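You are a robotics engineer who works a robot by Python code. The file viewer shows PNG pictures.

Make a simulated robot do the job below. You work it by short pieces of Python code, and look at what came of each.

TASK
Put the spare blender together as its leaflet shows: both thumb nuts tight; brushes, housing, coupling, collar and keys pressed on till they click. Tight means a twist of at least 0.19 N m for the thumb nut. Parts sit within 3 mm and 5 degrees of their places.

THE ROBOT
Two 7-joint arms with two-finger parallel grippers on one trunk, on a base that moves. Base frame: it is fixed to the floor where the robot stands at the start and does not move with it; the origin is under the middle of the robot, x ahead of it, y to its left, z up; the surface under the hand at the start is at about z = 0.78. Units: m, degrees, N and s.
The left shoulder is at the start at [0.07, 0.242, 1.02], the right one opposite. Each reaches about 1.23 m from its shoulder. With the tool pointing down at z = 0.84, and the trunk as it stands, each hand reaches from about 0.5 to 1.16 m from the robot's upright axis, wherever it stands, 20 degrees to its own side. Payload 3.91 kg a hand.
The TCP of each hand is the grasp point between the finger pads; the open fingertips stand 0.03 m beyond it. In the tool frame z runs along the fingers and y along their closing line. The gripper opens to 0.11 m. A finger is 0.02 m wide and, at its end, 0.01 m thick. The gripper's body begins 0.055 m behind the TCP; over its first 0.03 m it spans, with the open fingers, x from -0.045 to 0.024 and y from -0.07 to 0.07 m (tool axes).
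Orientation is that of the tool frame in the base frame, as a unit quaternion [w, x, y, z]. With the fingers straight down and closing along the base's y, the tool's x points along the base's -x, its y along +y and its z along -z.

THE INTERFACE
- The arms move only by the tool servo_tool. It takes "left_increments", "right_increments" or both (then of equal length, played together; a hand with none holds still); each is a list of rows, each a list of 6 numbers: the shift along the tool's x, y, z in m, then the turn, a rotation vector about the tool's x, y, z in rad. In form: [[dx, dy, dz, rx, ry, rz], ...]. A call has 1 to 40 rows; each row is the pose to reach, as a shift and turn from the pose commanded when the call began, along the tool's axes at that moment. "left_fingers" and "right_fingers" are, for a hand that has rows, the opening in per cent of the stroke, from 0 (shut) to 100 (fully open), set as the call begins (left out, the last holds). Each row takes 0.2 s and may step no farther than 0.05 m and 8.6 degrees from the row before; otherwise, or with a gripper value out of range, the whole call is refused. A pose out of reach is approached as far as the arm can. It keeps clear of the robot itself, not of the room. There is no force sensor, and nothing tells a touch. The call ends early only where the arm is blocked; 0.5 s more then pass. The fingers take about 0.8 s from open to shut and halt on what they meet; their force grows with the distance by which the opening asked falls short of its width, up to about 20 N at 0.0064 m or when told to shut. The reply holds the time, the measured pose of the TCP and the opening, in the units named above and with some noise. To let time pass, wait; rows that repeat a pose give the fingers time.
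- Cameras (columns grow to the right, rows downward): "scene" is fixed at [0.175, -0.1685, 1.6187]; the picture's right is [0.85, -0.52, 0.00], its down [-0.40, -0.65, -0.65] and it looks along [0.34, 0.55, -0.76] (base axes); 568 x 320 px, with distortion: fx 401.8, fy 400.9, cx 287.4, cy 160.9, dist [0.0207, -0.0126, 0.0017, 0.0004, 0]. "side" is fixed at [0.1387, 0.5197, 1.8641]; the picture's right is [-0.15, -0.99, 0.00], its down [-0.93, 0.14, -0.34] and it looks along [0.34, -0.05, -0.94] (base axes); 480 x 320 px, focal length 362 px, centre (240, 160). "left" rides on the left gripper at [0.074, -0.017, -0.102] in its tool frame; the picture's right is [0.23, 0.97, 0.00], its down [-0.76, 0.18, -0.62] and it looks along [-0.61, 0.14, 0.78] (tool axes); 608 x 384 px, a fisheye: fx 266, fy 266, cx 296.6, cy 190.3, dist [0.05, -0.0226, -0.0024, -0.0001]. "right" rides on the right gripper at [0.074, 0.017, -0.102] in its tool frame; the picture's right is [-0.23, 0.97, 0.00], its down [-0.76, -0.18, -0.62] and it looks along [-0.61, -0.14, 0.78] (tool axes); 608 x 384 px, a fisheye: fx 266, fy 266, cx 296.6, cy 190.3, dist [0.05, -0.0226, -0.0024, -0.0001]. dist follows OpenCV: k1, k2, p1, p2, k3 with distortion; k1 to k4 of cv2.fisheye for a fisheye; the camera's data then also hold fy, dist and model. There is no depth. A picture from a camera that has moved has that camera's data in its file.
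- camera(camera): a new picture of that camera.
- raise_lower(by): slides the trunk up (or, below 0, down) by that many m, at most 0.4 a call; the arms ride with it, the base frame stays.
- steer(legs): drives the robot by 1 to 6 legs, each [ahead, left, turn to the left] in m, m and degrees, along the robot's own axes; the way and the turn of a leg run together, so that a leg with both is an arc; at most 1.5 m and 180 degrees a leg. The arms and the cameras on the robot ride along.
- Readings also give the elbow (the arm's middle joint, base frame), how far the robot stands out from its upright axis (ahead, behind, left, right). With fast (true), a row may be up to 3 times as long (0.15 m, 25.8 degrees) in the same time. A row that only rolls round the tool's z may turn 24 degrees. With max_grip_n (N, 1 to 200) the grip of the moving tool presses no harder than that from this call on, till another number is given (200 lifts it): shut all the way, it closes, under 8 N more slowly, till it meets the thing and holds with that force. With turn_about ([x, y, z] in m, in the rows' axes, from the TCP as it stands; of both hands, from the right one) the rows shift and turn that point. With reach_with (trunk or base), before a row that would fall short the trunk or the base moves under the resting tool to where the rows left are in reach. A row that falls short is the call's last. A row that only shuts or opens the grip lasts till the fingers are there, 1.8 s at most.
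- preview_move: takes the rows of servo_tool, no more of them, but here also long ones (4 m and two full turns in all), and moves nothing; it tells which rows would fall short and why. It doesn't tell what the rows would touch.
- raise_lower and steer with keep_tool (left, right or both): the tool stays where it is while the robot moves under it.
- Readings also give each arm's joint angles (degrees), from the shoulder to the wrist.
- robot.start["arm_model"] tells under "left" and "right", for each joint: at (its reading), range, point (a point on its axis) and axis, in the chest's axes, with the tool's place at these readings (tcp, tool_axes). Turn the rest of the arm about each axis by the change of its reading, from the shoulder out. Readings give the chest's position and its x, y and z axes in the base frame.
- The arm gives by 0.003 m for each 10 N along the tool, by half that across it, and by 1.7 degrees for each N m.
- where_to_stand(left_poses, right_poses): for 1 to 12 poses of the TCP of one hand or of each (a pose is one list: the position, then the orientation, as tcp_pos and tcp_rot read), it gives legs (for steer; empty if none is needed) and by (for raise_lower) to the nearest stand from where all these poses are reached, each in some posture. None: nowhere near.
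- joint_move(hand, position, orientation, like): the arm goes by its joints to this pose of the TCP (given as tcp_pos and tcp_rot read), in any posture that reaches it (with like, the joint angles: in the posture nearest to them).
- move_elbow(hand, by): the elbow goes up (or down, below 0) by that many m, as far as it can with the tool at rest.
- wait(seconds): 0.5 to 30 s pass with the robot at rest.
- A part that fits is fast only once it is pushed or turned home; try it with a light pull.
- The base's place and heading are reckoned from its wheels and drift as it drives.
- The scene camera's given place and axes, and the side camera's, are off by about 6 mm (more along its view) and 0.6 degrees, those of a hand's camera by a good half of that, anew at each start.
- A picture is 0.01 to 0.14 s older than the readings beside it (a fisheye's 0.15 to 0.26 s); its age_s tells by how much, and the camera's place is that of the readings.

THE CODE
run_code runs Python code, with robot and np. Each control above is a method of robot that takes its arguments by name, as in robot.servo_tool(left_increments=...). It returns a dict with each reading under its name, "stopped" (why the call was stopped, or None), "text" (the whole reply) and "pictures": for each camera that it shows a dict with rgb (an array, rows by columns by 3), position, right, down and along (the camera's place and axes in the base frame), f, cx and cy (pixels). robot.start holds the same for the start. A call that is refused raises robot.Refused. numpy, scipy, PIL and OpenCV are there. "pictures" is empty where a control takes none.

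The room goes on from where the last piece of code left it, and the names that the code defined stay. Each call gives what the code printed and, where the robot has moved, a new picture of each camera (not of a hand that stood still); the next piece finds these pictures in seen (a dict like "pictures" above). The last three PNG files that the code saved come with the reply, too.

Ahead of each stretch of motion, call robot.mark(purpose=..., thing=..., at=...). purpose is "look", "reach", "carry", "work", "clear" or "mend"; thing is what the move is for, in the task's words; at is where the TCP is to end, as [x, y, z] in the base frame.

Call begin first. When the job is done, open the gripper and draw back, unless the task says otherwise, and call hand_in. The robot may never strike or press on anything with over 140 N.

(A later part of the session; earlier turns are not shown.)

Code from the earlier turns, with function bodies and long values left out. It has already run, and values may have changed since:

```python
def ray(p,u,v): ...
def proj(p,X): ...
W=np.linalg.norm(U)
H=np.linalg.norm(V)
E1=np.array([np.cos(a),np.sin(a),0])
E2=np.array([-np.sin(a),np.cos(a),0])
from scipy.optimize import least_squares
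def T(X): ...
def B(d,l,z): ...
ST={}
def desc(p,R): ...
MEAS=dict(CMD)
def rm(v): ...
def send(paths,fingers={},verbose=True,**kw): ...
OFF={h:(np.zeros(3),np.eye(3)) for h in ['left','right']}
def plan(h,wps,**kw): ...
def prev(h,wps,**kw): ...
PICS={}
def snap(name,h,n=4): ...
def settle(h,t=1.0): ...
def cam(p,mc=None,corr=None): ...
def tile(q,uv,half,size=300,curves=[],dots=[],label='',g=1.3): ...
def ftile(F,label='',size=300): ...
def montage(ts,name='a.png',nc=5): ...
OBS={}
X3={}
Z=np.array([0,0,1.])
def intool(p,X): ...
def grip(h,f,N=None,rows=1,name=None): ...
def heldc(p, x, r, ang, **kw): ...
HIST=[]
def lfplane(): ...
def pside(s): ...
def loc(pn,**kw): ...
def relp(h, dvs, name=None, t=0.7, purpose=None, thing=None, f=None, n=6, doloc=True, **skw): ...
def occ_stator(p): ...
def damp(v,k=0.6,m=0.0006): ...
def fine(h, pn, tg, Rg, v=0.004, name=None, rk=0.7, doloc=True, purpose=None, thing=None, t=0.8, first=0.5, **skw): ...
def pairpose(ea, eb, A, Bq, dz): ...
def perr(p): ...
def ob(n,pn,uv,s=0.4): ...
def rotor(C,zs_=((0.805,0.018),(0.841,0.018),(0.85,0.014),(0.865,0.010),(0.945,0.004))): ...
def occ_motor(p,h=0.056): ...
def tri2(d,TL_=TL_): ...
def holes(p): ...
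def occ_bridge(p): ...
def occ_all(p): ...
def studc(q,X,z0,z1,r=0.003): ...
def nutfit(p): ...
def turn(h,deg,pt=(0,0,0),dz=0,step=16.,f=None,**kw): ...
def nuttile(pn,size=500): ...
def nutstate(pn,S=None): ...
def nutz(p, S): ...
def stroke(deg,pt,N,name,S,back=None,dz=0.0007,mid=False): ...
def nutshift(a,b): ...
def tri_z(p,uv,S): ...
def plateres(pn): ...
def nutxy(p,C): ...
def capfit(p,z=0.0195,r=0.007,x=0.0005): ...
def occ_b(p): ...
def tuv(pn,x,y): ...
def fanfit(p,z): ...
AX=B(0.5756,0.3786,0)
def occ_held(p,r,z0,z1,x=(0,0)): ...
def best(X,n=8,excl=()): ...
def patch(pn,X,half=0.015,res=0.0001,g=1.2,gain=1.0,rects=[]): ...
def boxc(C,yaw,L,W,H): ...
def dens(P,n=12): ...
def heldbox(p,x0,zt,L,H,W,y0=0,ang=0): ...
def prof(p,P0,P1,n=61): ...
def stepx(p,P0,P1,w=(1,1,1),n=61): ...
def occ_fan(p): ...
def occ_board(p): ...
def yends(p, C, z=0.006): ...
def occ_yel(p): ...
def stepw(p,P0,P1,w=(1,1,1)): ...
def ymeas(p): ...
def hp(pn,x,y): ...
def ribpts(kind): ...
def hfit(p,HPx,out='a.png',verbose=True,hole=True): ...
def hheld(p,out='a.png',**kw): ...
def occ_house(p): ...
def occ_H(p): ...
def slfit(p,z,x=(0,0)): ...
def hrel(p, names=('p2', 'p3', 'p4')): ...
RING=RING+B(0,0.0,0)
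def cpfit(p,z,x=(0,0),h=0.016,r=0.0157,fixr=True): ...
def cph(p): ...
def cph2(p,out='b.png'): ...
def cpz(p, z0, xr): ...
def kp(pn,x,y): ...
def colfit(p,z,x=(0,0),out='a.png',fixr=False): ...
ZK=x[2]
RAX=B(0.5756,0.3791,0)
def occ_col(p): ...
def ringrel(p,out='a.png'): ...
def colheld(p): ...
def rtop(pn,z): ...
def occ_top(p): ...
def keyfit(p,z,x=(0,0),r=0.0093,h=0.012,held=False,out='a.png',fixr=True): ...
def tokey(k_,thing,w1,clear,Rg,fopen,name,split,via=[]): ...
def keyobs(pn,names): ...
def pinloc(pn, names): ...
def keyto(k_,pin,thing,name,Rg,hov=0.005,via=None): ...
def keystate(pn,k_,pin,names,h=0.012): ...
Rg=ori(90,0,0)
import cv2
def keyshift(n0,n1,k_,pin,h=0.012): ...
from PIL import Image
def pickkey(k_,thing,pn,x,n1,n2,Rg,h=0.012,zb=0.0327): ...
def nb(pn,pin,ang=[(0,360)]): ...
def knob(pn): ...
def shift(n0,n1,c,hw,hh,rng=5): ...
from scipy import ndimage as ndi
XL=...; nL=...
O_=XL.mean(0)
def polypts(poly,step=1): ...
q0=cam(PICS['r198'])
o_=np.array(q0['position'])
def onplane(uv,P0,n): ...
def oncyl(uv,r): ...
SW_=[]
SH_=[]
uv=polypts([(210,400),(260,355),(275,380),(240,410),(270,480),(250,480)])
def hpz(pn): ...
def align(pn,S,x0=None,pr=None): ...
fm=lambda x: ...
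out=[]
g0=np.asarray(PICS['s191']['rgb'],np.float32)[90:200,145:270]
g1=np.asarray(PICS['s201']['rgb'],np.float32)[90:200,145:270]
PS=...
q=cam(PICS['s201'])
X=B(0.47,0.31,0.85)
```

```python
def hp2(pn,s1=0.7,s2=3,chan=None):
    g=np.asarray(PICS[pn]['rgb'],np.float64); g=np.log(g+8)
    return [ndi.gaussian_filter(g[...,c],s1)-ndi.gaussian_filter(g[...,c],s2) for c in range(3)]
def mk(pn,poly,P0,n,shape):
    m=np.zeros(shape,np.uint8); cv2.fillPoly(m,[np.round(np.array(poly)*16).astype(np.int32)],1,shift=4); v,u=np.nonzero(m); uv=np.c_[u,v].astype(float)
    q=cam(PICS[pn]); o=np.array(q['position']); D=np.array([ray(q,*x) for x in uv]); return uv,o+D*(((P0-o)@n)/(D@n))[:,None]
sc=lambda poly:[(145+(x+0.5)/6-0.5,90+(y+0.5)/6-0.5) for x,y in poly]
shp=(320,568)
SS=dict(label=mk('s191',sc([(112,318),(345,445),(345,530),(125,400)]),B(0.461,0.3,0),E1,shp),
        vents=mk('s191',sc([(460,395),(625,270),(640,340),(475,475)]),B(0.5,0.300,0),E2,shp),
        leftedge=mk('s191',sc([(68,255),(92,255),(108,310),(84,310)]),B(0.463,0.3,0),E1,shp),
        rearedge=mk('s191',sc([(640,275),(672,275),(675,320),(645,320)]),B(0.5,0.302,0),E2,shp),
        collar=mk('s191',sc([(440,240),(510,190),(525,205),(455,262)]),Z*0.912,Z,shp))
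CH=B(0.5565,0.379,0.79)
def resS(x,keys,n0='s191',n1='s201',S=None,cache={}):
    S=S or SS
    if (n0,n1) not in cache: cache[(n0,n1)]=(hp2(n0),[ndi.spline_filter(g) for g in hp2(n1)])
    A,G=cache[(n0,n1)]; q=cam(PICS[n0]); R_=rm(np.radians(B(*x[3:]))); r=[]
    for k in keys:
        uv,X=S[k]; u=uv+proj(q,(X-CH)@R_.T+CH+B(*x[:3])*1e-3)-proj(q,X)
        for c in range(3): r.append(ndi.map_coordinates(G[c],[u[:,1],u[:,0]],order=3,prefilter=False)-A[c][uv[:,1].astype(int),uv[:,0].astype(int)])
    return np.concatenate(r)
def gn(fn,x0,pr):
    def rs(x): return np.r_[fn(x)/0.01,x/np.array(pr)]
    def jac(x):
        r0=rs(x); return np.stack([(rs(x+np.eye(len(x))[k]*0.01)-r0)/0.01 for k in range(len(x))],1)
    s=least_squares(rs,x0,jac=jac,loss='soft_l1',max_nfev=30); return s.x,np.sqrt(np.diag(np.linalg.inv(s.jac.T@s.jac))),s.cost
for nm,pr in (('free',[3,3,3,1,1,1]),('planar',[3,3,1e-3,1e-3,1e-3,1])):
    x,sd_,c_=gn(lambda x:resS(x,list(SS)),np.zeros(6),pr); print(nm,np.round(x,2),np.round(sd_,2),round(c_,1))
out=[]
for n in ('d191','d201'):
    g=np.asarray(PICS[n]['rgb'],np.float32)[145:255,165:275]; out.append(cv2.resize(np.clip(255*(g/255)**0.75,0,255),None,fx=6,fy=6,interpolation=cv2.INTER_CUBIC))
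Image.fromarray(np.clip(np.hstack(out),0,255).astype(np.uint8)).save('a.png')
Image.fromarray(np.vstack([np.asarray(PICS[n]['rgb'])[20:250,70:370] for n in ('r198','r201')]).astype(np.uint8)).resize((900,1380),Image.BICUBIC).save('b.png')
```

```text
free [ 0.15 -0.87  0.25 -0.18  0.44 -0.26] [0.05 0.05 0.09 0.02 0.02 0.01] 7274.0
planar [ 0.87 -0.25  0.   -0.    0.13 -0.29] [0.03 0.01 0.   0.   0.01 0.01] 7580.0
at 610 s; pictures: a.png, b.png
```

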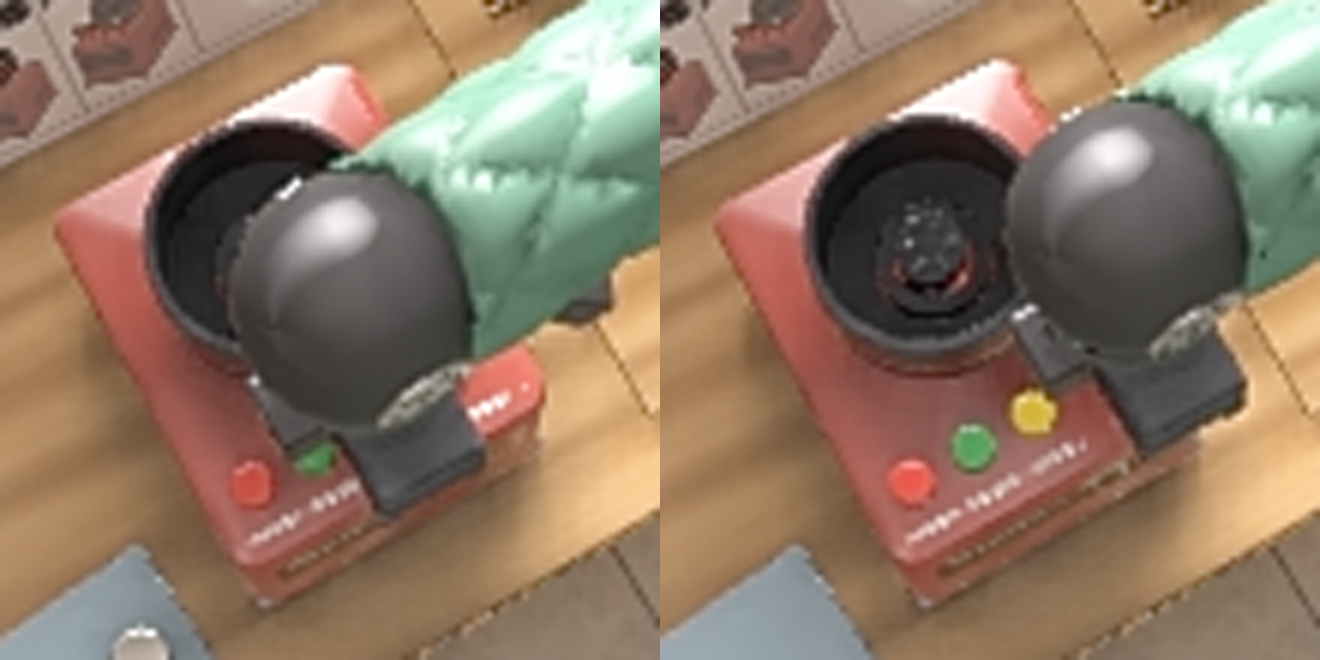

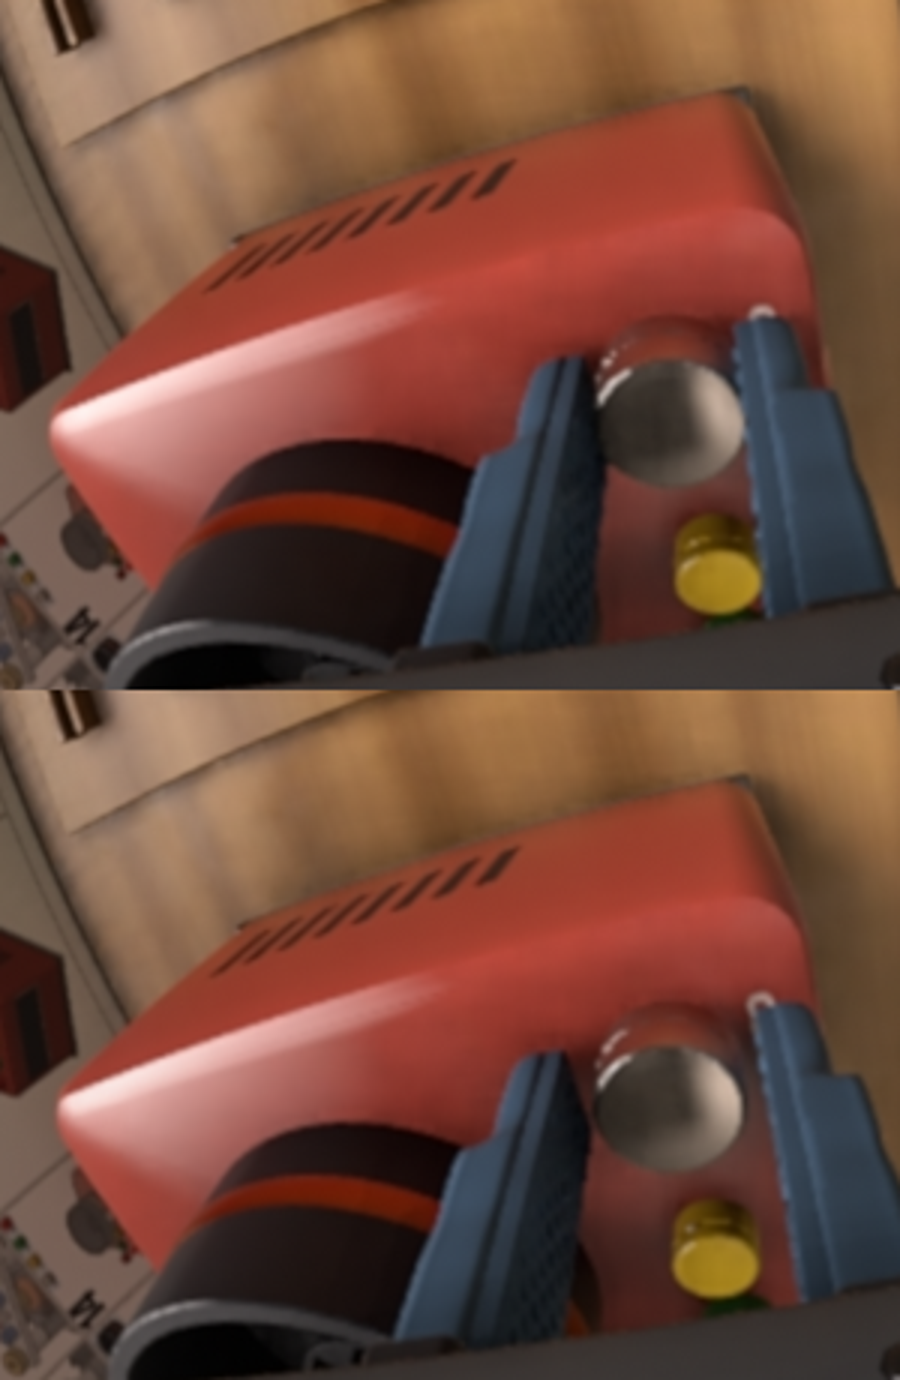

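```python
print(np.round(np.cross(E1,E2),3))
rows=[]
ns=['sc_h2','sc_h3','sc_h4','sc_h5','sc_k','s201']
out=[]
for n in ns:
    g=np.asarray(PICS[n]['rgb'],np.float32)[90:200,145:270]; im=np.clip(cv2.resize(np.clip(255*(g/255)**0.75,0,255),None,fx=4,fy=4,interpolation=cv2.INTER_CUBIC),0,255).astype(np.uint8); cv2.putText(im,n,(5,18),0,0.6,(255,255,255),1); out.append(im)
Image.fromarray(np.vstack([np.hstack(out[:3]),np.hstack(out[3:])])).save('a.png')
out=[]
for n in ['sd_h2','sd_k','d201']:
    g=np.asarray(PICS[n]['rgb'],np.float32)[145:255,165:275]; im=np.clip(cv2.resize(np.clip(255*(g/255)**0.75,0,255),None,fx=4.5,fy=4.5,interpolation=cv2.INTER_CUBIC),0,255).astype(np.uint8); cv2.putText(im,n,(5,18),0,0.6,(255,255,255),1); out.append(im)
Image.fromarray(np.hstack(out)).save('b.png')
print([k for k in PICS if k[0]=='r'][-95:])
```

```text
[ 0. -0.  1.]
['r107', 'r108', 'r109', 'r110', 'r111', 'r112', 'r113', 'r114', 'r115', 'r116', 'r117', 'r118', 'r119', 'r120', 'r121', 'r122', 'r123', 'r124', 'r125', 'r126', 'r127', 'r128', 'r129', 'r130', 'r131', 'r132', 'r133', 'r134', 'r135', 'r136', 'r137', 'r138', 'r139', 'r140', 'r141', 'r142', 'r143', 'r144', 'r145', 'r146', 'r147', 'r148', 'r149', 'r150', 'r151', 'r152', 'r153', 'r154', 'r155', 'r156', 'r157', 'r158', 'r159', 'r160', 'r161', 'r162', 'r163', 'r164', 'r165', 'r166', 'r167', 'r168', 'r169', 'r170', 'r171', 'r172', 'r173', 'r174', 'r175', 'r176', 'r177', 'r178', 'r179', 'r180', 'r181', 'r182', 'r183', 'r184', 'r185', 'r186', 'r187', 'r188', 'r189', 'r190', 'r192', 'r193', 'r193b', 'r194', 'r195', 'r196', 'r197', 'r198', 'r199', 'r200', 'r201']
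at 610 s; pictures: a.png, b.png
```

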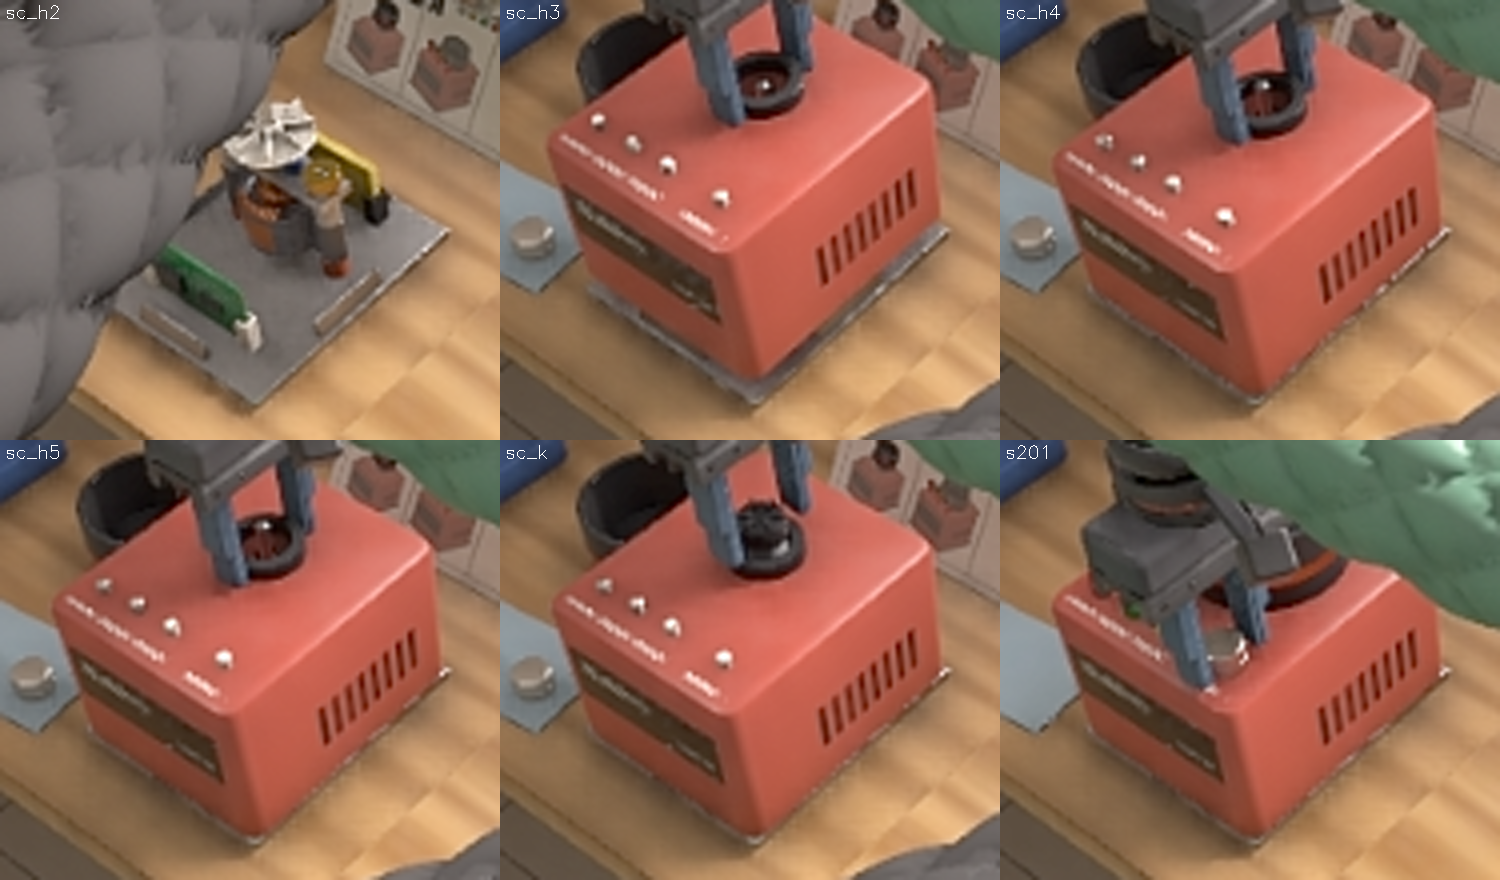

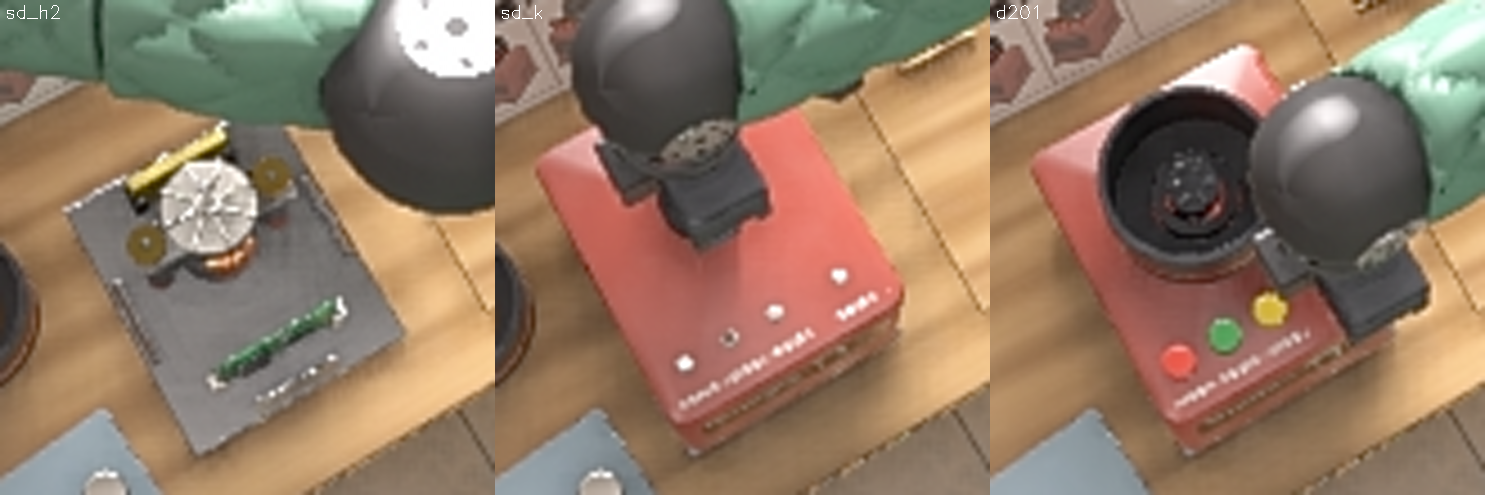

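```python
SS=dict(label=mk('sc_k',sc([(112,318),(345,445),(345,530),(125,400)]),B(0.461,0.3,0),E1,shp),
        vents=mk('sc_k',sc([(460,395),(625,270),(640,340),(475,475)]),B(0.5,0.300,0),E2,shp),
        leftedge=mk('sc_k',sc([(68,255),(92,255),(108,310),(84,310)]),B(0.463,0.3,0),E1,shp),
        rearedge=mk('sc_k',sc([(640,285),(672,285),(675,320),(645,320)]),B(0.5,0.302,0),E2,shp),
        text=mk('sc_k',sc([(88,225),(165,270),(160,290),(85,250)]),Z*0.912,Z,shp))
sd=lambda poly:[(165+(x-495+0.5)/4.5-0.5,145+(y+0.5)/4.5-0.5) for x,y in poly]
shp2=(320,480)
SD=dict(rearleft=mk('sd_k',sd([(522,160),(562,135),(572,155),(555,175),(620,310),(595,322)]),Z*0.909,Z,shp2),
        left=mk('sd_k',sd([(595,322),(620,310),(668,402),(648,415)]),Z*0.909,Z,shp2),
        text=mk('sd_k',sd([(672,398),(725,365),(735,385),(680,418)]),Z*0.912,Z,shp2),
        label=mk('sd_k',sd([(700,432),(745,405),(752,425),(706,452)]),B(0.461,0.3,0),E1,shp2))
for ns_,nd_ in (('sc_h5',None),('s191','d191'),('s201','d201')):
    fn=lambda x:np.r_[resS(x,list(SS),'sc_k',ns_,SS),resS(x,list(SD),'sd_k',nd_,SD) if nd_ else []]
    x,sd_,c_=gn(fn,np.zeros(6),[3,3,3,1,1,1]); R_=rm(np.radians(B(*x[3:])))
    print(ns_,np.round(x,2),np.round(sd_,2),round(c_,1),'corner lifts FL FR RL RR',[round(float((((B(d,l,0.79)-CH)@R_.T+CH)[2]-0.79)*1e3+x[2]),2) for d,l in ((0.461,0.458),(0.461,0.3),(0.652,0.458),(0.652,0.3))])
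out=[]
for a_,b_,box in (('sc_k','s191',(90,200,145,270)),('sc_k','s201',(90,200,145,270)),('sd_k','d191',(145,255,160,285)),('sd_k','d201',(145,255,160,285))):
    g0=np.asarray(PICS[a_]['rgb'],np.float32)[box[0]:box[1],box[2]:box[3]]; g1=np.asarray(PICS[b_]['rgb'],np.float32)[box[0]:box[1],box[2]:box[3]]
    out.append(np.clip(cv2.resize(128+4*(g1*np.median(g0/g1.clip(1),axis=(0,1))-g0),None,fx=5,fy=5,interpolation=cv2.INTER_CUBIC),0,255).astype(np.uint8))
Image.fromarray(np.vstack([np.hstack(out[:2]),np.hstack(out[2:])])).save('a.png')
```

```text
sc_h5 [-0.06 -0.02  0.03  0.    0.02  0.02] [0.03 0.03 0.05 0.02 0.01 0.01] 876.6 corner lifts FL FR RL RR [0.07, 0.07, -0.01, -0.01]
s191 [-0.49  0.57  0.03  0.13 -0.07  0.08] [0.03 0.04 0.04 0.02 0.01 0.01] 11373.5 corner lifts FL FR RL RR [0.1, -0.27, 0.34, -0.03]
s201 [-0.57 -0.44  0.74 -0.02  0.35 -0.1 ] [0.02 0.03 0.03 0.02 0.01 0.01] 8348.7 corner lifts FL FR RL RR [1.3, 1.36, 0.11, 0.18]
at 610 s; pictures: a.png
```

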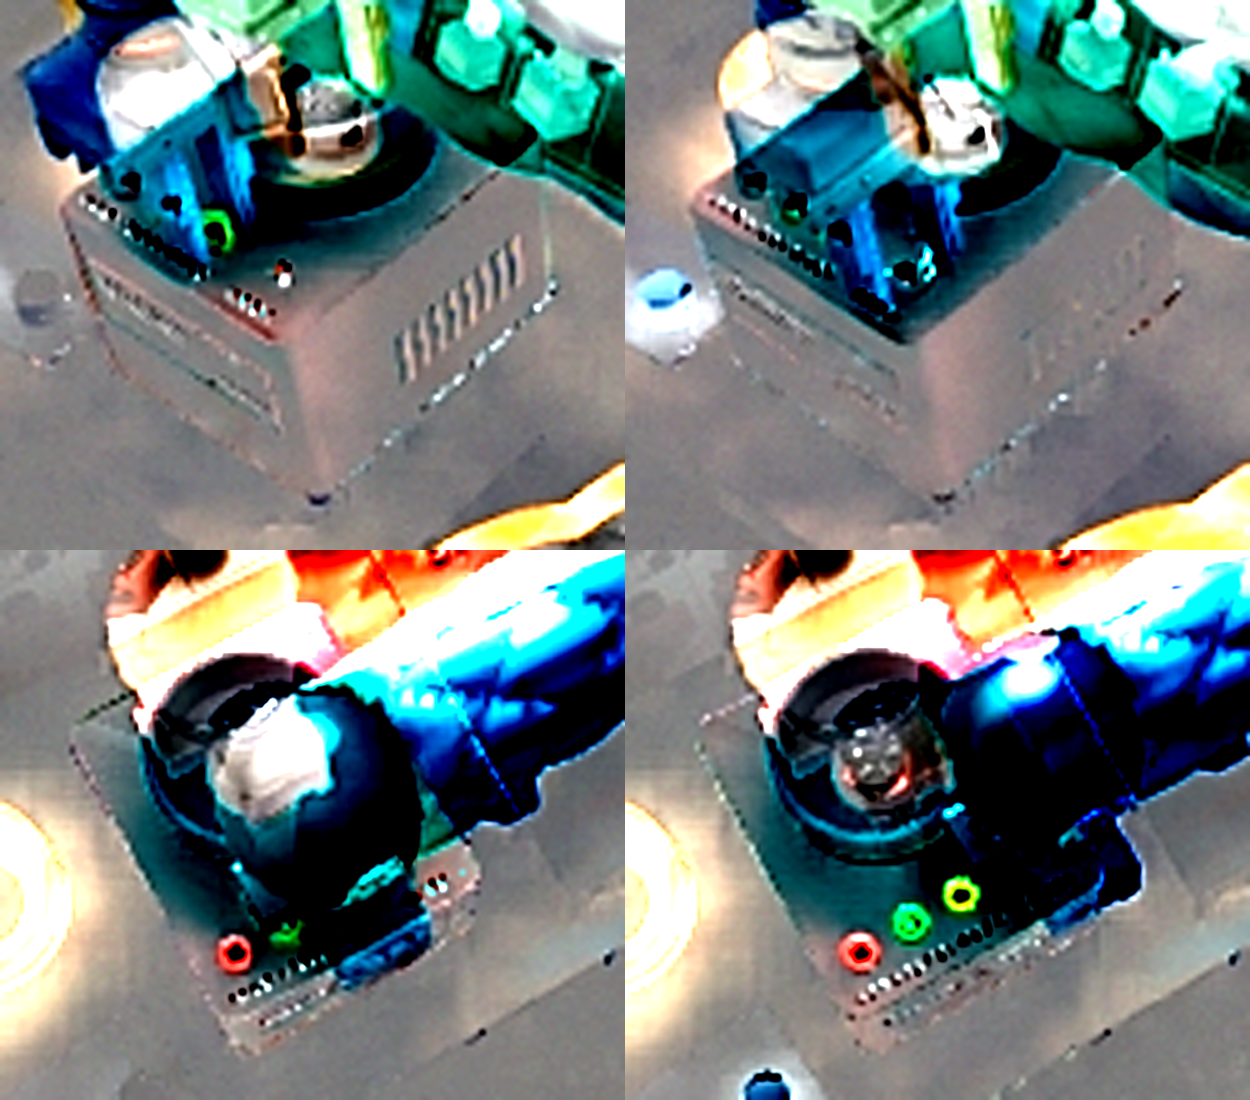

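```python
for k in [k for k in PICS if k[0]=='r'][-82:-36]:
    p=PICS[k]; t_,R_=cam(p)['tool2']; print(k,desc(t_,R_),'w %.4f'%p['w'],{kk:(np.round(T(t_-v[0])*1e3,1).tolist()) for kk,v in p.items() if kk=='cmd'})
```

```text
r120 d 0.6326 l 0.3776 z 0.8800 yaw -179.84 pitch 9.74 roll 0.33 w 0.0694 {}
r121 d 0.6312 l 0.3787 z 0.8749 yaw -179.52 pitch 9.68 roll 0.16 w 0.0694 {}
r122 d 0.6322 l 0.3781 z 0.8542 yaw -179.59 pitch 9.63 roll -0.05 w 0.0694 {}
r123 d 0.8189 l 0.6596 z 0.9740 yaw 82.12 pitch 0.28 roll -0.09 w 0.0628 {}
r124 d 0.8192 l 0.6603 z 0.9302 yaw 81.61 pitch 0.09 roll -0.03 w 0.0629 {}
r125 d 0.8170 l 0.6586 z 0.9313 yaw 81.63 pitch -0.05 roll 0.16 w 0.0524 {}
r126 d 0.8181 l 0.6575 z 0.9486 yaw 81.63 pitch -0.09 roll -0.15 w 0.0512 {}
r127 d 0.8167 l 0.6595 z 0.9297 yaw 81.60 pitch -0.09 roll -0.00 w 0.0629 {}
r128 d 0.8187 l 0.6596 z 0.9299 yaw 81.80 pitch -0.07 roll -0.08 w 0.0504 {}
r129 d 0.8173 l 0.6591 z 0.9513 yaw 81.72 pitch -0.09 roll -0.17 w 0.0504 {}
r130 d 0.5714 l 0.3774 z 0.9858 yaw 90.34 pitch 0.16 roll -0.14 w 0.0504 {}
r131 d 0.5769 l 0.3785 z 0.9601 yaw 90.24 pitch 0.14 roll -0.09 w 0.0504 {}
r132 d 0.5758 l 0.3771 z 0.9448 yaw 90.26 pitch 0.23 roll -0.06 w 0.0504 {}
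r133 d 0.5754 l 0.3778 z 0.9425 yaw 90.31 pitch 0.22 roll -0.01 w 0.0504 {}
r134 d 0.5754 l 0.3779 z 0.9425 yaw 90.28 pitch 0.15 roll -0.02 w 0.0504 {}
r135 d 0.5740 l 0.3773 z 0.9443 yaw 90.18 pitch 0.08 roll 0.06 w 0.0629 {}
r136 d 0.5417 l 0.0391 z 0.8398 yaw 90.28 pitch -0.01 roll 0.11 w 0.0349 {}
r137 d 0.5413 l 0.0413 z 0.8277 yaw 89.72 pitch 0.27 roll -0.16 w 0.0349 {}
r138 d 0.5400 l 0.0399 z 0.8481 yaw 89.72 pitch 0.06 roll -0.17 w 0.0249 {}
r139 d 0.5769 l 0.3784 z 0.9836 yaw 90.12 pitch -0.02 roll -0.02 w 0.0249 {}
r140 d 0.5747 l 0.3796 z 0.9668 yaw 90.07 pitch 0.02 roll -0.21 w 0.0249 {}
r141 d 0.5747 l 0.3781 z 0.9543 yaw 90.16 pitch 0.14 roll -0.16 w 0.0249 {}
r142 d 0.5751 l 0.3785 z 0.9543 yaw 90.12 pitch 0.03 roll -0.05 w 0.0397 {}
r143 d 0.5915 l 0.0562 z 0.8455 yaw 90.01 pitch 0.01 roll 0.09 w 0.0427 {}
r144 d 0.5902 l 0.0567 z 0.8207 yaw 90.11 pitch 0.05 roll -0.04 w 0.0427 {}
r145 d 0.5892 l 0.0554 z 0.8428 yaw 90.08 pitch 0.22 roll -0.23 w 0.0312 {}
r146 d 0.5734 l 0.3800 z 0.9744 yaw 90.11 pitch 0.12 roll -0.31 w 0.0312 {}
r147 d 0.5759 l 0.3797 z 0.9665 yaw 90.14 pitch 0.17 roll -0.22 w 0.0312 {}
r148 d 0.5753 l 0.3795 z 0.9590 yaw 90.10 pitch 0.15 roll -0.05 w 0.0312 {}
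r149 d 0.5762 l 0.3795 z 0.9590 yaw 90.10 pitch 0.12 roll -0.14 w 0.0312 {}
r150 d 0.5759 l 0.3792 z 0.9596 yaw 90.13 pitch 0.15 roll -0.14 w 0.0312 {}
r151 d 0.5764 l 0.3783 z 0.9657 yaw 90.11 pitch 0.01 roll 0.01 w 0.0315 {}
r152 d 0.5762 l 0.3788 z 0.9615 yaw 90.20 pitch 0.09 roll -0.06 w 0.0315 {}
r153 d 0.5758 l 0.3787 z 0.9604 yaw 90.16 pitch 0.03 roll 0.03 w 0.0495 {}
r154 d 0.6196 l 0.5516 z 0.8728 yaw 89.85 pitch -0.08 roll 0.09 w 0.1100 {}
r155 d 0.6192 l 0.5519 z 0.8474 yaw 89.83 pitch -0.09 roll 0.04 w 0.1100 {}
r156 d 0.6211 l 0.5543 z 0.8696 yaw 90.02 pitch -0.16 roll 0.20 w 0.1062 {}
r157 d 0.5755 l 0.3794 z 0.9935 yaw 90.15 pitch -0.20 roll 0.08 w 0.1062 {}
r158 d 0.5760 l 0.3789 z 0.9807 yaw 90.13 pitch -0.32 roll 0.27 w 0.1062 {}
r159 d 0.5752 l 0.3786 z 0.9790 yaw 90.06 pitch -0.21 roll -0.05 w 0.1062 {}
r160 d 0.5753 l 0.3783 z 0.9815 yaw 90.11 pitch -0.22 roll -0.01 w 0.1066 {}
r161 d 0.4461 l 0.6081 z 0.8329 yaw 90.02 pitch 0.12 roll 0.25 w 0.0263 {}
r162 d 0.4464 l 0.6078 z 0.8139 yaw 90.03 pitch 0.10 roll 0.23 w 0.0263 {}
r163 d 0.4465 l 0.6085 z 0.8376 yaw 90.00 pitch -0.16 roll -0.26 w 0.0180 {}
r164 d 0.4908 l 0.4344 z 0.9545 yaw 90.03 pitch -0.17 roll 0.37 w 0.0180 {}
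r165 d 0.4904 l 0.4343 z 0.9466 yaw 90.00 pitch -0.08 roll 0.29 w 0.0180 {}
at 610 s; pictures: none, as the robot has not moved
```

```python
seen_=set()
for pn,c_,tr,tl,qq in HIST:
    if pn in seen_ or not pn.startswith('r'): continue
    seen_.add(pn)
    try: k=int(pn[1:4])
    except: continue
    if 124<=k<=160: print(pn,'cmd',np.round(T(c_[0])*1e3,1),'true-cmd',np.round(T(tr[0]-c_[0])*1e3,1),'read-cmd',np.round(T(tl[0]-c_[0])*1e3,1),'w %.4f'%PICS[pn]['w'])
ims=[]
for n in ['r133','r134','r135','r158','r159','r160']:
    g=np.asarray(PICS[n]['rgb'],np.float32); im=np.clip(255*(g/255)**0.7,0,255).astype(np.uint8).copy(); cv2.putText(im,n,(5,18),0,0.6,(255,255,255),1); ims.append(im)
Image.fromarray(np.vstack([np.hstack(ims[:3]),np.hstack(ims[3:])])).save('a.png')
print(RING,T(RING),T(AX),ZK)
```

```text
r130 cmd [577.8 377.8 981.7] true-cmd [-6.4 -0.4  4.1] read-cmd [-5.6 -0.9  3.7] w 0.0504
r131 cmd [581.6 377.9 954.9] true-cmd [-4.7  0.7  5.2] read-cmd [-3.9  0.5  4.9] w 0.0504
r132 cmd [580.4 376.9 939.9] true-cmd [-4.6  0.2  4.9] read-cmd [-4.   0.5  4.6] w 0.0504
r133 cmd [580.2 376.9 928.9] true-cmd [-4.8  1.  13.6] read-cmd [-4.4  1.4 13.4] w 0.0504
r134 cmd [580.2 376.9 939.3] true-cmd [-4.8  1.1  3.1] read-cmd [-4.5  1.5  3. ] w 0.0504
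r135 cmd [580.2 376.9 939.3] true-cmd [-6.2  0.5  5. ] read-cmd [-6.1  0.5  5.2] w 0.0629
r136 cmd [545.8  39.6 836. ] true-cmd [-4.2 -0.5  3.8] read-cmd [-3.5 -1.2  3.5] w 0.0349
r137 cmd [545.   40.1 823.2] true-cmd [-3.8  1.2  4.5] read-cmd [-3.1  0.1  4.3] w 0.0349
r139 cmd [580.7 378.7 978.3] true-cmd [-3.8 -0.3  5.3] read-cmd [-3.3 -0.3  5.6] w 0.0249
r140 cmd [579.6 379.3 963.3] true-cmd [-4.9  0.3  3.5] read-cmd [-4.   0.5  2.1] w 0.0249
r141 cmd [579.7 379.1 949.3] true-cmd [-5. -1.  5.] read-cmd [-4.9 -1.5  3.9] w 0.0249
r142 cmd [579.7 379.1 949.3] true-cmd [-4.6 -0.6  5. ] read-cmd [-4.  -0.4  5. ] w 0.0397
r143 cmd [595.4  55.3 841.8] true-cmd [-3.9  0.9  3.7] read-cmd [-3.5  0.9  3.4] w 0.0427
r144 cmd [595.2  55.4 817.5] true-cmd [-5.   1.3  3.2] read-cmd [-4.4  1.2  2.6] w 0.0427
r146 cmd [580.1 379.7 970.7] true-cmd [-6.6  0.3  3.7] read-cmd [-5.9  0.2  3. ] w 0.0312
r147 cmd [581.3 379.2 961.2] true-cmd [-5.4  0.5  5.3] read-cmd [-4.   0.5  5.2] w 0.0312
r148 cmd [581.1 379.  946.9] true-cmd [-5.8  0.5 12.1] read-cmd [-4.7  0.5 12.4] w 0.0312
r149 cmd [581.1 379.  955.5] true-cmd [-4.8  0.5  3.5] read-cmd [-4.3  1.5  3.9] w 0.0312
r150 cmd [581.1 379.  956.1] true-cmd [-5.2  0.2  3.5] read-cmd [-4.   0.2  3.3] w 0.0312
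r151 cmd [581.1 379.  962.6] true-cmd [-4.6 -0.7  3. ] read-cmd [-4.7 -0.6  3.5] w 0.0315
r153 cmd [581.1 379.3 956.1] true-cmd [-5.2 -0.6  4.3] read-cmd [-4.9 -0.6  4.1] w 0.0495
r154 cmd [623.9 552.4 869. ] true-cmd [-4.3 -0.8  3.8] read-cmd [-3.5 -1.2  3.7] w 0.1100
r155 cmd [623.8 552.7 843. ] true-cmd [-4.6 -0.8  4.4] read-cmd [-4.3 -0.5  5.3] w 0.1100
r157 cmd [580.4 378.8 989.5] true-cmd [-4.9  0.6  4. ] read-cmd [-3.6  1.   3.3] w 0.1062
r158 cmd [580.5 378.5 976. ] true-cmd [-4.5  0.3  4.7] read-cmd [-3.2  0.4  4.9] w 0.1062
r159 cmd [580.3 378.5 964.5] true-cmd [-5.   0.1 14.5] read-cmd [-5.1  0.8 14.2] w 0.1062
r160 cmd [580.3 378.5 978.9] true-cmd [-5.  -0.2  2.6] read-cmd [-4.2 -0.4  2.3] w 0.1066
[0.40144089 0.56013762 0.92219722] [0.57551273 0.37906997 0.92219722] [0.5756 0.3786 0.    ] 0.012603177468971258
at 610 s; pictures: a.png
```

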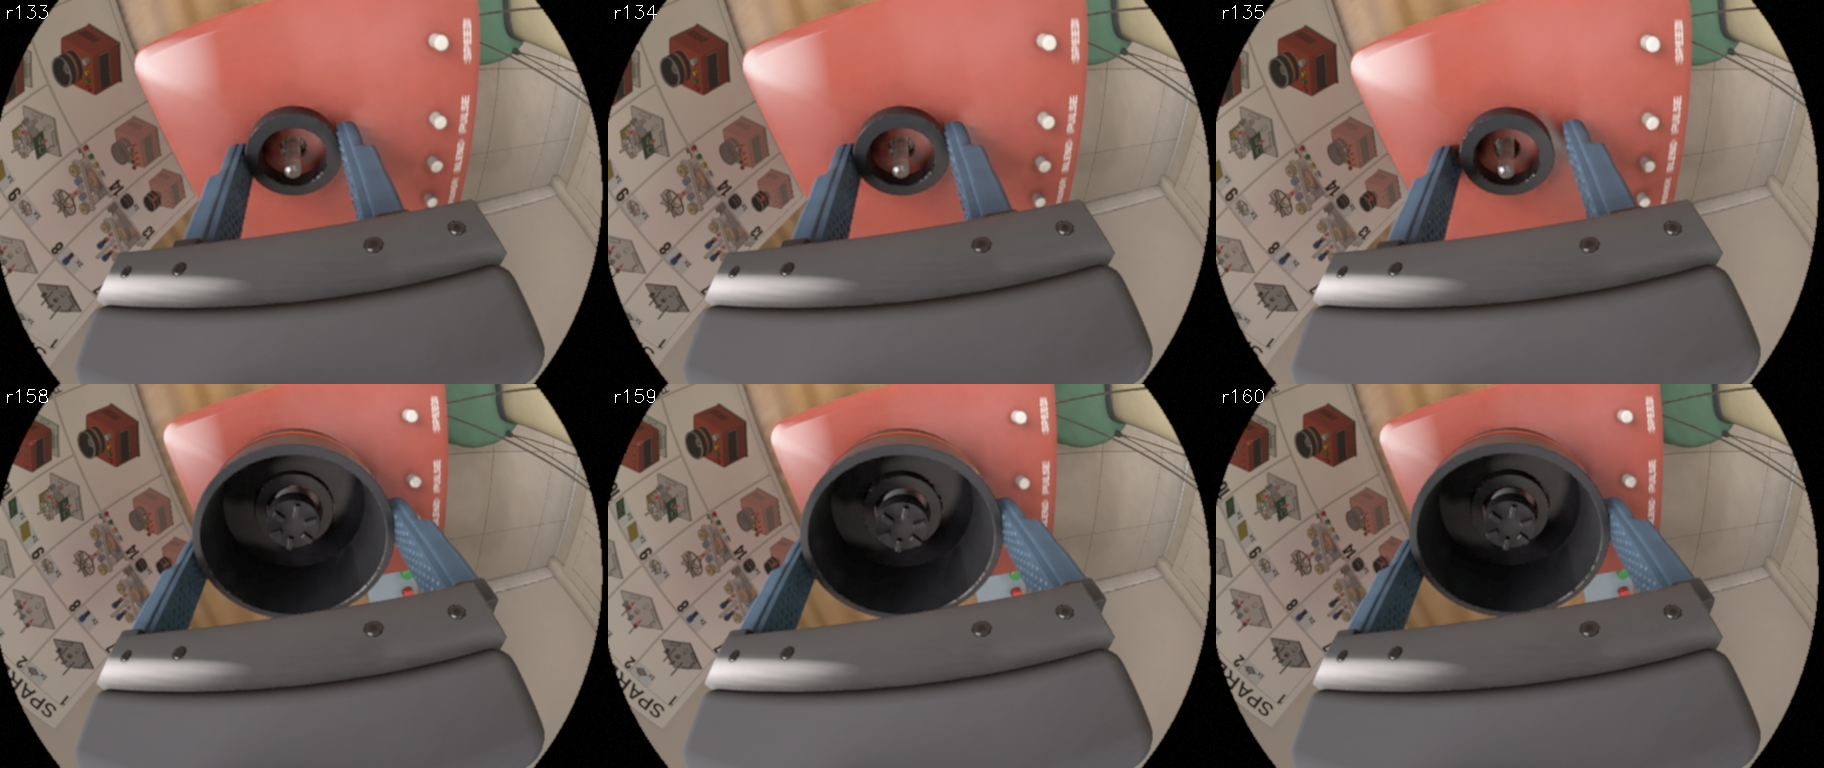

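```python
OFF['right']=(B(-0.0048,0.0002,0.0038),OFF['right'][1])
cx=np.array([0.5758,0.3782])
wps=[(B(0.4918,0.3287,0.965),Rg,0.012),(B(0.495,0.331,1.012),Rg,0.03),(B(0.56,0.370,1.016),Rg,0.03),(B(cx[0],cx[1],1.012),Rg,0.015),(B(cx[0],cx[1],1.003),Rg,0.008)]
path=plan('right',wps); P_=np.array([T(x+OFF['right'][0]) for x,_ in path]); print(np.round(P_,3)); tx=prev('right',wps); print(tx)
k=int(np.argmax(P_[:,2]>1.005))+1; print(k)
```

```text
[[0.492 0.329 0.953]
 [0.492 0.329 0.965]
 [0.493 0.33  0.987]
 [0.501 0.335 1.007]
 [0.521 0.347 1.014]
 [0.544 0.361 1.015]
 [0.563 0.371 1.015]
 [0.573 0.377 1.011]
 [0.576 0.378 1.006]
 [0.576 0.378 1.003]]
every row is in reach
4
at 610 s; pictures: scene, side
```

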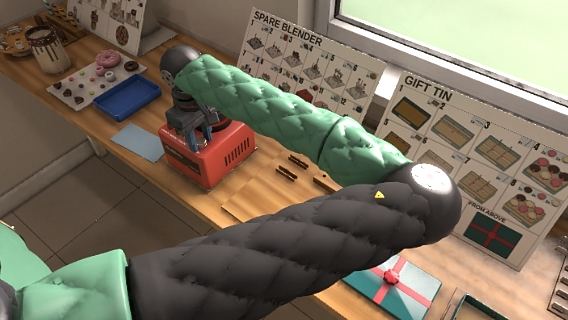

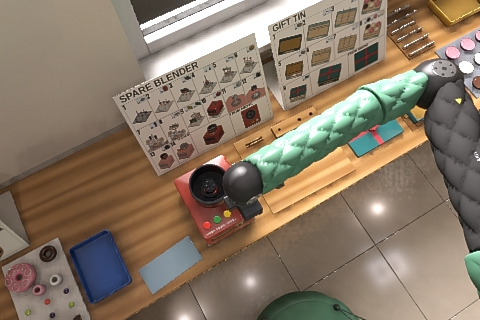

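```python
robot.mark(purpose='clear',thing='silver knob',at=[round(float(x),4) for x in path[k-1][0]+OFF['right'][0]])
r=send({'right':path[:k]},{},verbose=False)
if not r['stopped']:
    robot.mark(purpose='mend',thing='housing',at=[round(float(x),4) for x in wps[-1][0]])
    send({'right':path[k:]},{'right':100},verbose=False); settle('right',0.8)
    p=snap('r202','right',8); occ_top(p); loc('r202')
    x=intool(p,np.r_[RAX[:2],0.9666]); print('rim model',np.round(x*1e3,2))
    F=heldc(p,x,0.0531,[(35,70),(290,325),(115,150),(210,245)],sw=0.002,minst=1.5); print('rim',np.round(F['x']*1e3,2),round(F['r']*1e3,2),F['n'],F['rms'])
    F2=heldc(p,x,0.0493,[(-60,60)],sw=0.002,col=(1,1,1),fixr=True,minst=1.5); print('inner',np.round(F2['x']*1e3,2))
    colheld(PICS['r159'])
    q=cam(p); q2=cam(PICS['r159'])
    montage([ftile(F,'rim',600),tile(q,proj(q,AX+Z*0.935),45,600,g=2.4,label='r202'),tile(q2,proj(q2,AX+Z*0.935),52,600,g=2.4,label='r159')],'a.png')
```

```text
r202 vision: d 0.5761 l 0.3778 z 1.0035 yaw 89.98 pitch 0.18 roll 0.08 corr [ 0.19 -0.63 -0.8 ] [-0.15  0.05  0.02] sd [0.29 0.26 0.28] med 0.06 n 101
   true-cmd [-4.54 -0.25  4.32] [ 0.1  -0.08 -0.14] [84.3, 23.0, -86.2, 110.3, 85.3, -92.8, -4.1]
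rim model [-1.23  0.4  36.93]
rim [-0.59  0.54 36.93] 53.47 36 0.08579035212116781
inner [-1.2   0.06 36.93]
rim [-0.4  -0.02 12.6 ] 53.4 inner near [-1.3  -0.15 12.6 ]
at 614 s; pictures: scene, right, side, a.png
```

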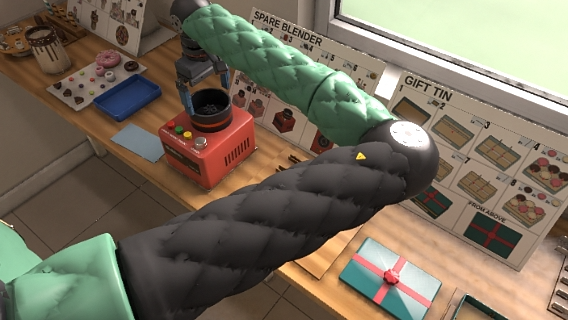

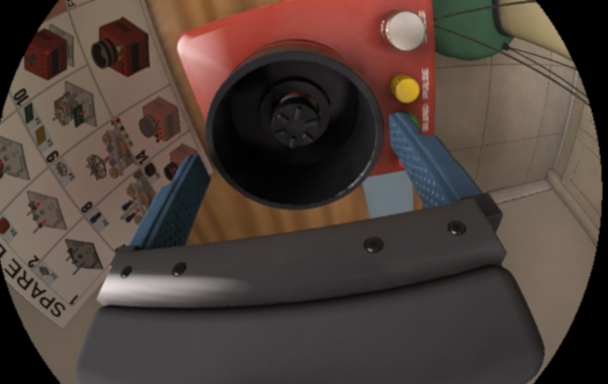

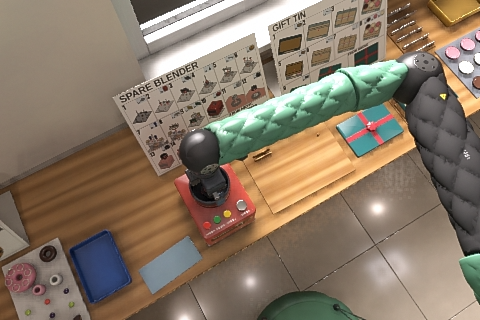

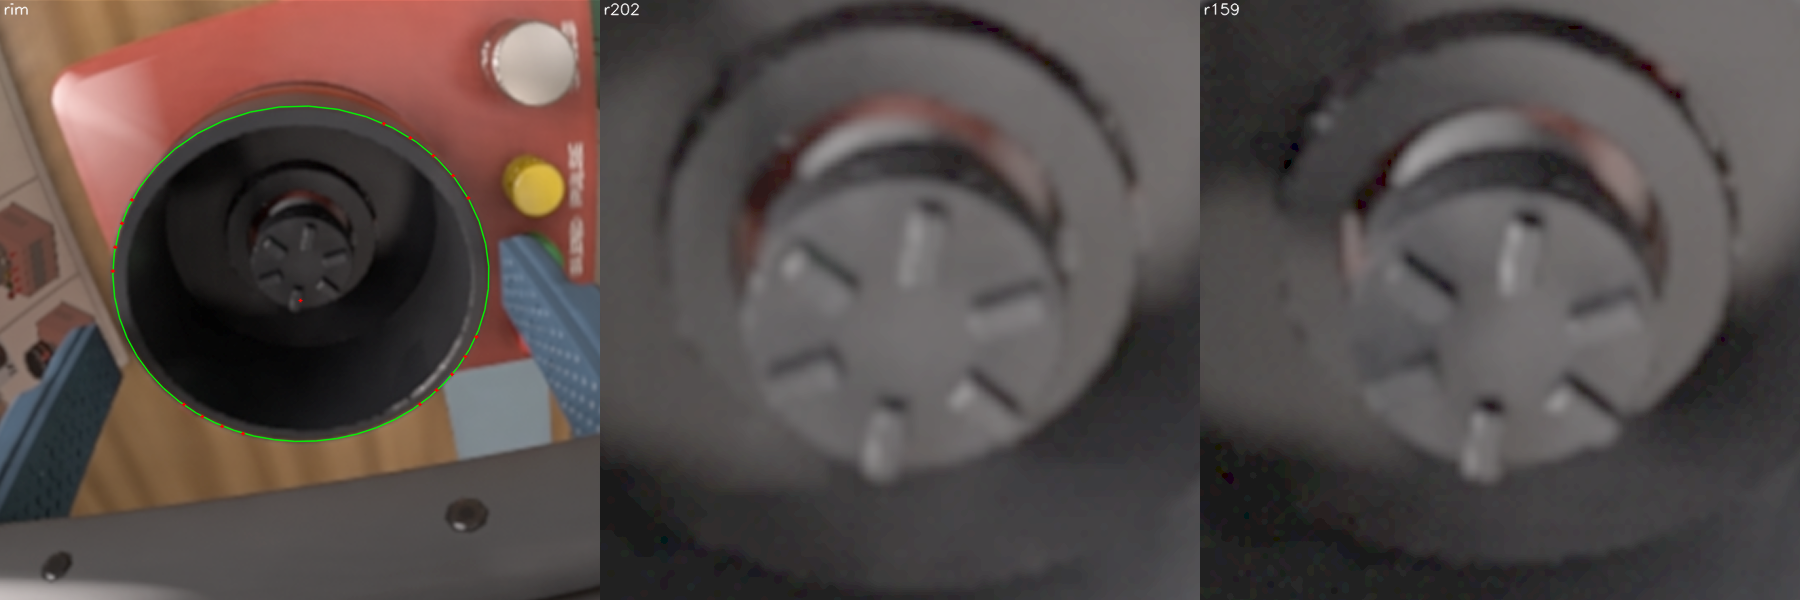

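```python
snap('s202','scene',12); snap('d202','side',12)
def hpose(ns_,nd_):
    fn=lambda x:np.r_[resS(x,list(SS),'sc_k',ns_,SS),resS(x,list(SD),'sd_k',nd_,SD)]
    x,sd_,c_=gn(fn,np.zeros(6),[3,3,3,1,1,1]); R_=rm(np.radians(B(*x[3:])))
    print(ns_,'housing',np.round(x,2),round(c_),'corner lifts FL FR RL RR',[round(float((((B(d,l,0.79)-CH)@R_.T+CH)[2]-0.79)*1e3+x[2]),2) for d,l in ((0.461,0.458),(0.461,0.3),(0.652,0.458),(0.652,0.3))]); return x
hpose('s202','d202')
p=relp('right',[(-0.0003,0,-z) for z in (0.002,0.005,0.009,0.014,0.019,0.0235)],name='r203',doloc=False,purpose='mend',thing='housing',t=0.6)
occ_top(p); loc('r203'); ZK=intool(p,np.r_[RAX[:2],0.9666])[2]; print(ZK); colheld(p)
```

```text
s202 housing [-0.68 -0.5   0.97  0.03  0.37 -0.09] 8176 corner lifts FL FR RL RR [1.61, 1.54, 0.39, 0.32]
right t 616.0 d 0.5749 l 0.3780 z 0.9786 yaw 89.98 pitch 0.24 roll 0.06 w 0.1103 off [-5.4  0.   2.9]
r203 vision: d 0.5747 l 0.3782 z 0.9799 yaw 89.99 pitch 0.18 roll -0.02 corr [-0.13  0.15  1.28] [-0.06 -0.08  0.01] sd [0.26 0.34 0.31] med 0.05 n 77
   true-cmd [-5.56  0.19  4.17] [ 0.1  -0.19 -0.12] [83.1, 23.0, -87.7, 110.2, 83.6, -91.3, -4.1]
0.013275191454390824
rim [ 0.2  -0.8  13.28] 53.2 inner near [-0.69 -1.03 13.28]
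at 616 s; pictures: scene, right, side
```

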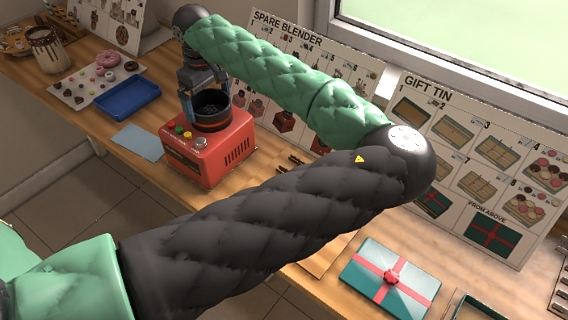

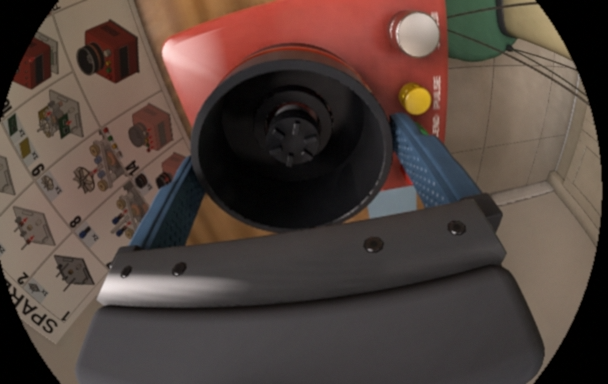

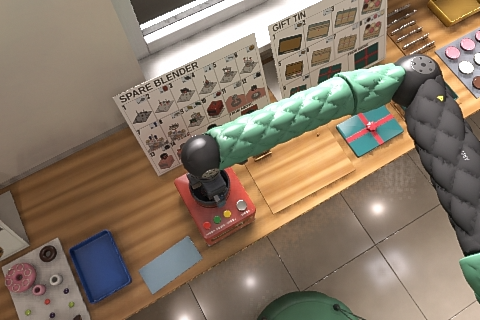

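```python
robot.mark(purpose='mend',thing='housing',at=[round(float(x),4) for x in MEAS['right'][0]-Z*0.001])
grip('right',0,12)
if not ST['stopped']:
    p=relp('right',[(0,0.0004,-z) for z in (0.0003,0.001,0.003,0.0055,0.008,0.010)],name='r204',doloc=False,purpose='work',thing='housing',t=0.7,f=0,max_grip_n=200)
    occ_top(p); loc('r204'); ZK=0.0132; colheld(p)
    snap('s204','scene',12); snap('d204','side',12); hpose('s204','d204')
```

```text
right t 617.3 w 0.1064 d 0.5753 l 0.3779 z 0.9779 yaw 89.95 pitch 0.22 roll -0.00
right t 619.4 d 0.5756 l 0.3789 z 0.9789 yaw 89.82 pitch 0.13 roll -0.10 w 0.1062 off [-4.7  0.5 13.2]
r204 vision: d 0.5753 l 0.3785 z 0.9792 yaw 89.81 pitch 0.03 roll -0.10 corr [-0.22 -0.38  0.33] [-0.1  -0.   -0.01] sd [0.25 0.34 0.31] med 0.05 n 77
   true-cmd [-4.95  0.12 13.53] [-0.05 -0.27 -0.3 ] [82.9, 22.8, -87.7, 109.9, 83.4, -91.4, -4.2]
rim [ 0.52 -0.   13.2 ] 53.43 inner near [-0.33 -0.14 13.2 ]
s204 housing [ 0.23 -0.53  0.55  0.23 -0.14 -0.17] 9967 corner lifts FL FR RL RR [0.63, -0.01, 1.11, 0.47]
at 619 s; pictures: scene, right, side
```

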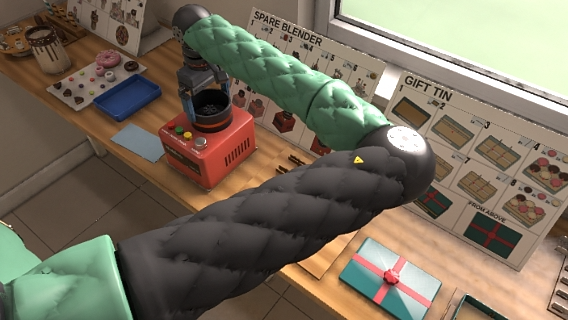

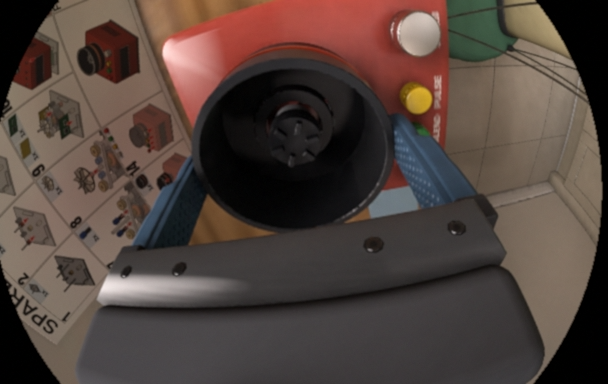

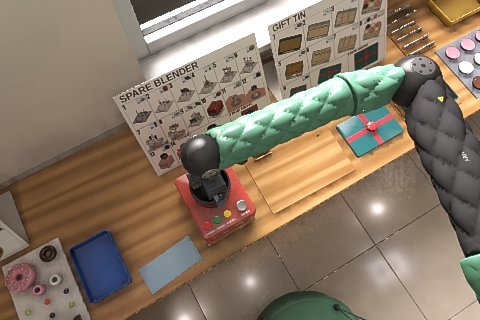

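```python
ims=[]
for n in ['r159','r204']:
    g=np.asarray(PICS[n]['rgb'],np.float32); ims.append(cv2.resize(np.clip(255*(g/255)**0.55,0,255),None,fx=2.5,fy=2.5,interpolation=cv2.INTER_CUBIC)[:860])
Image.fromarray(np.clip(np.vstack(ims),0,255).astype(np.uint8)).save('a.png')
```

```text
at 619 s; pictures: a.png
```

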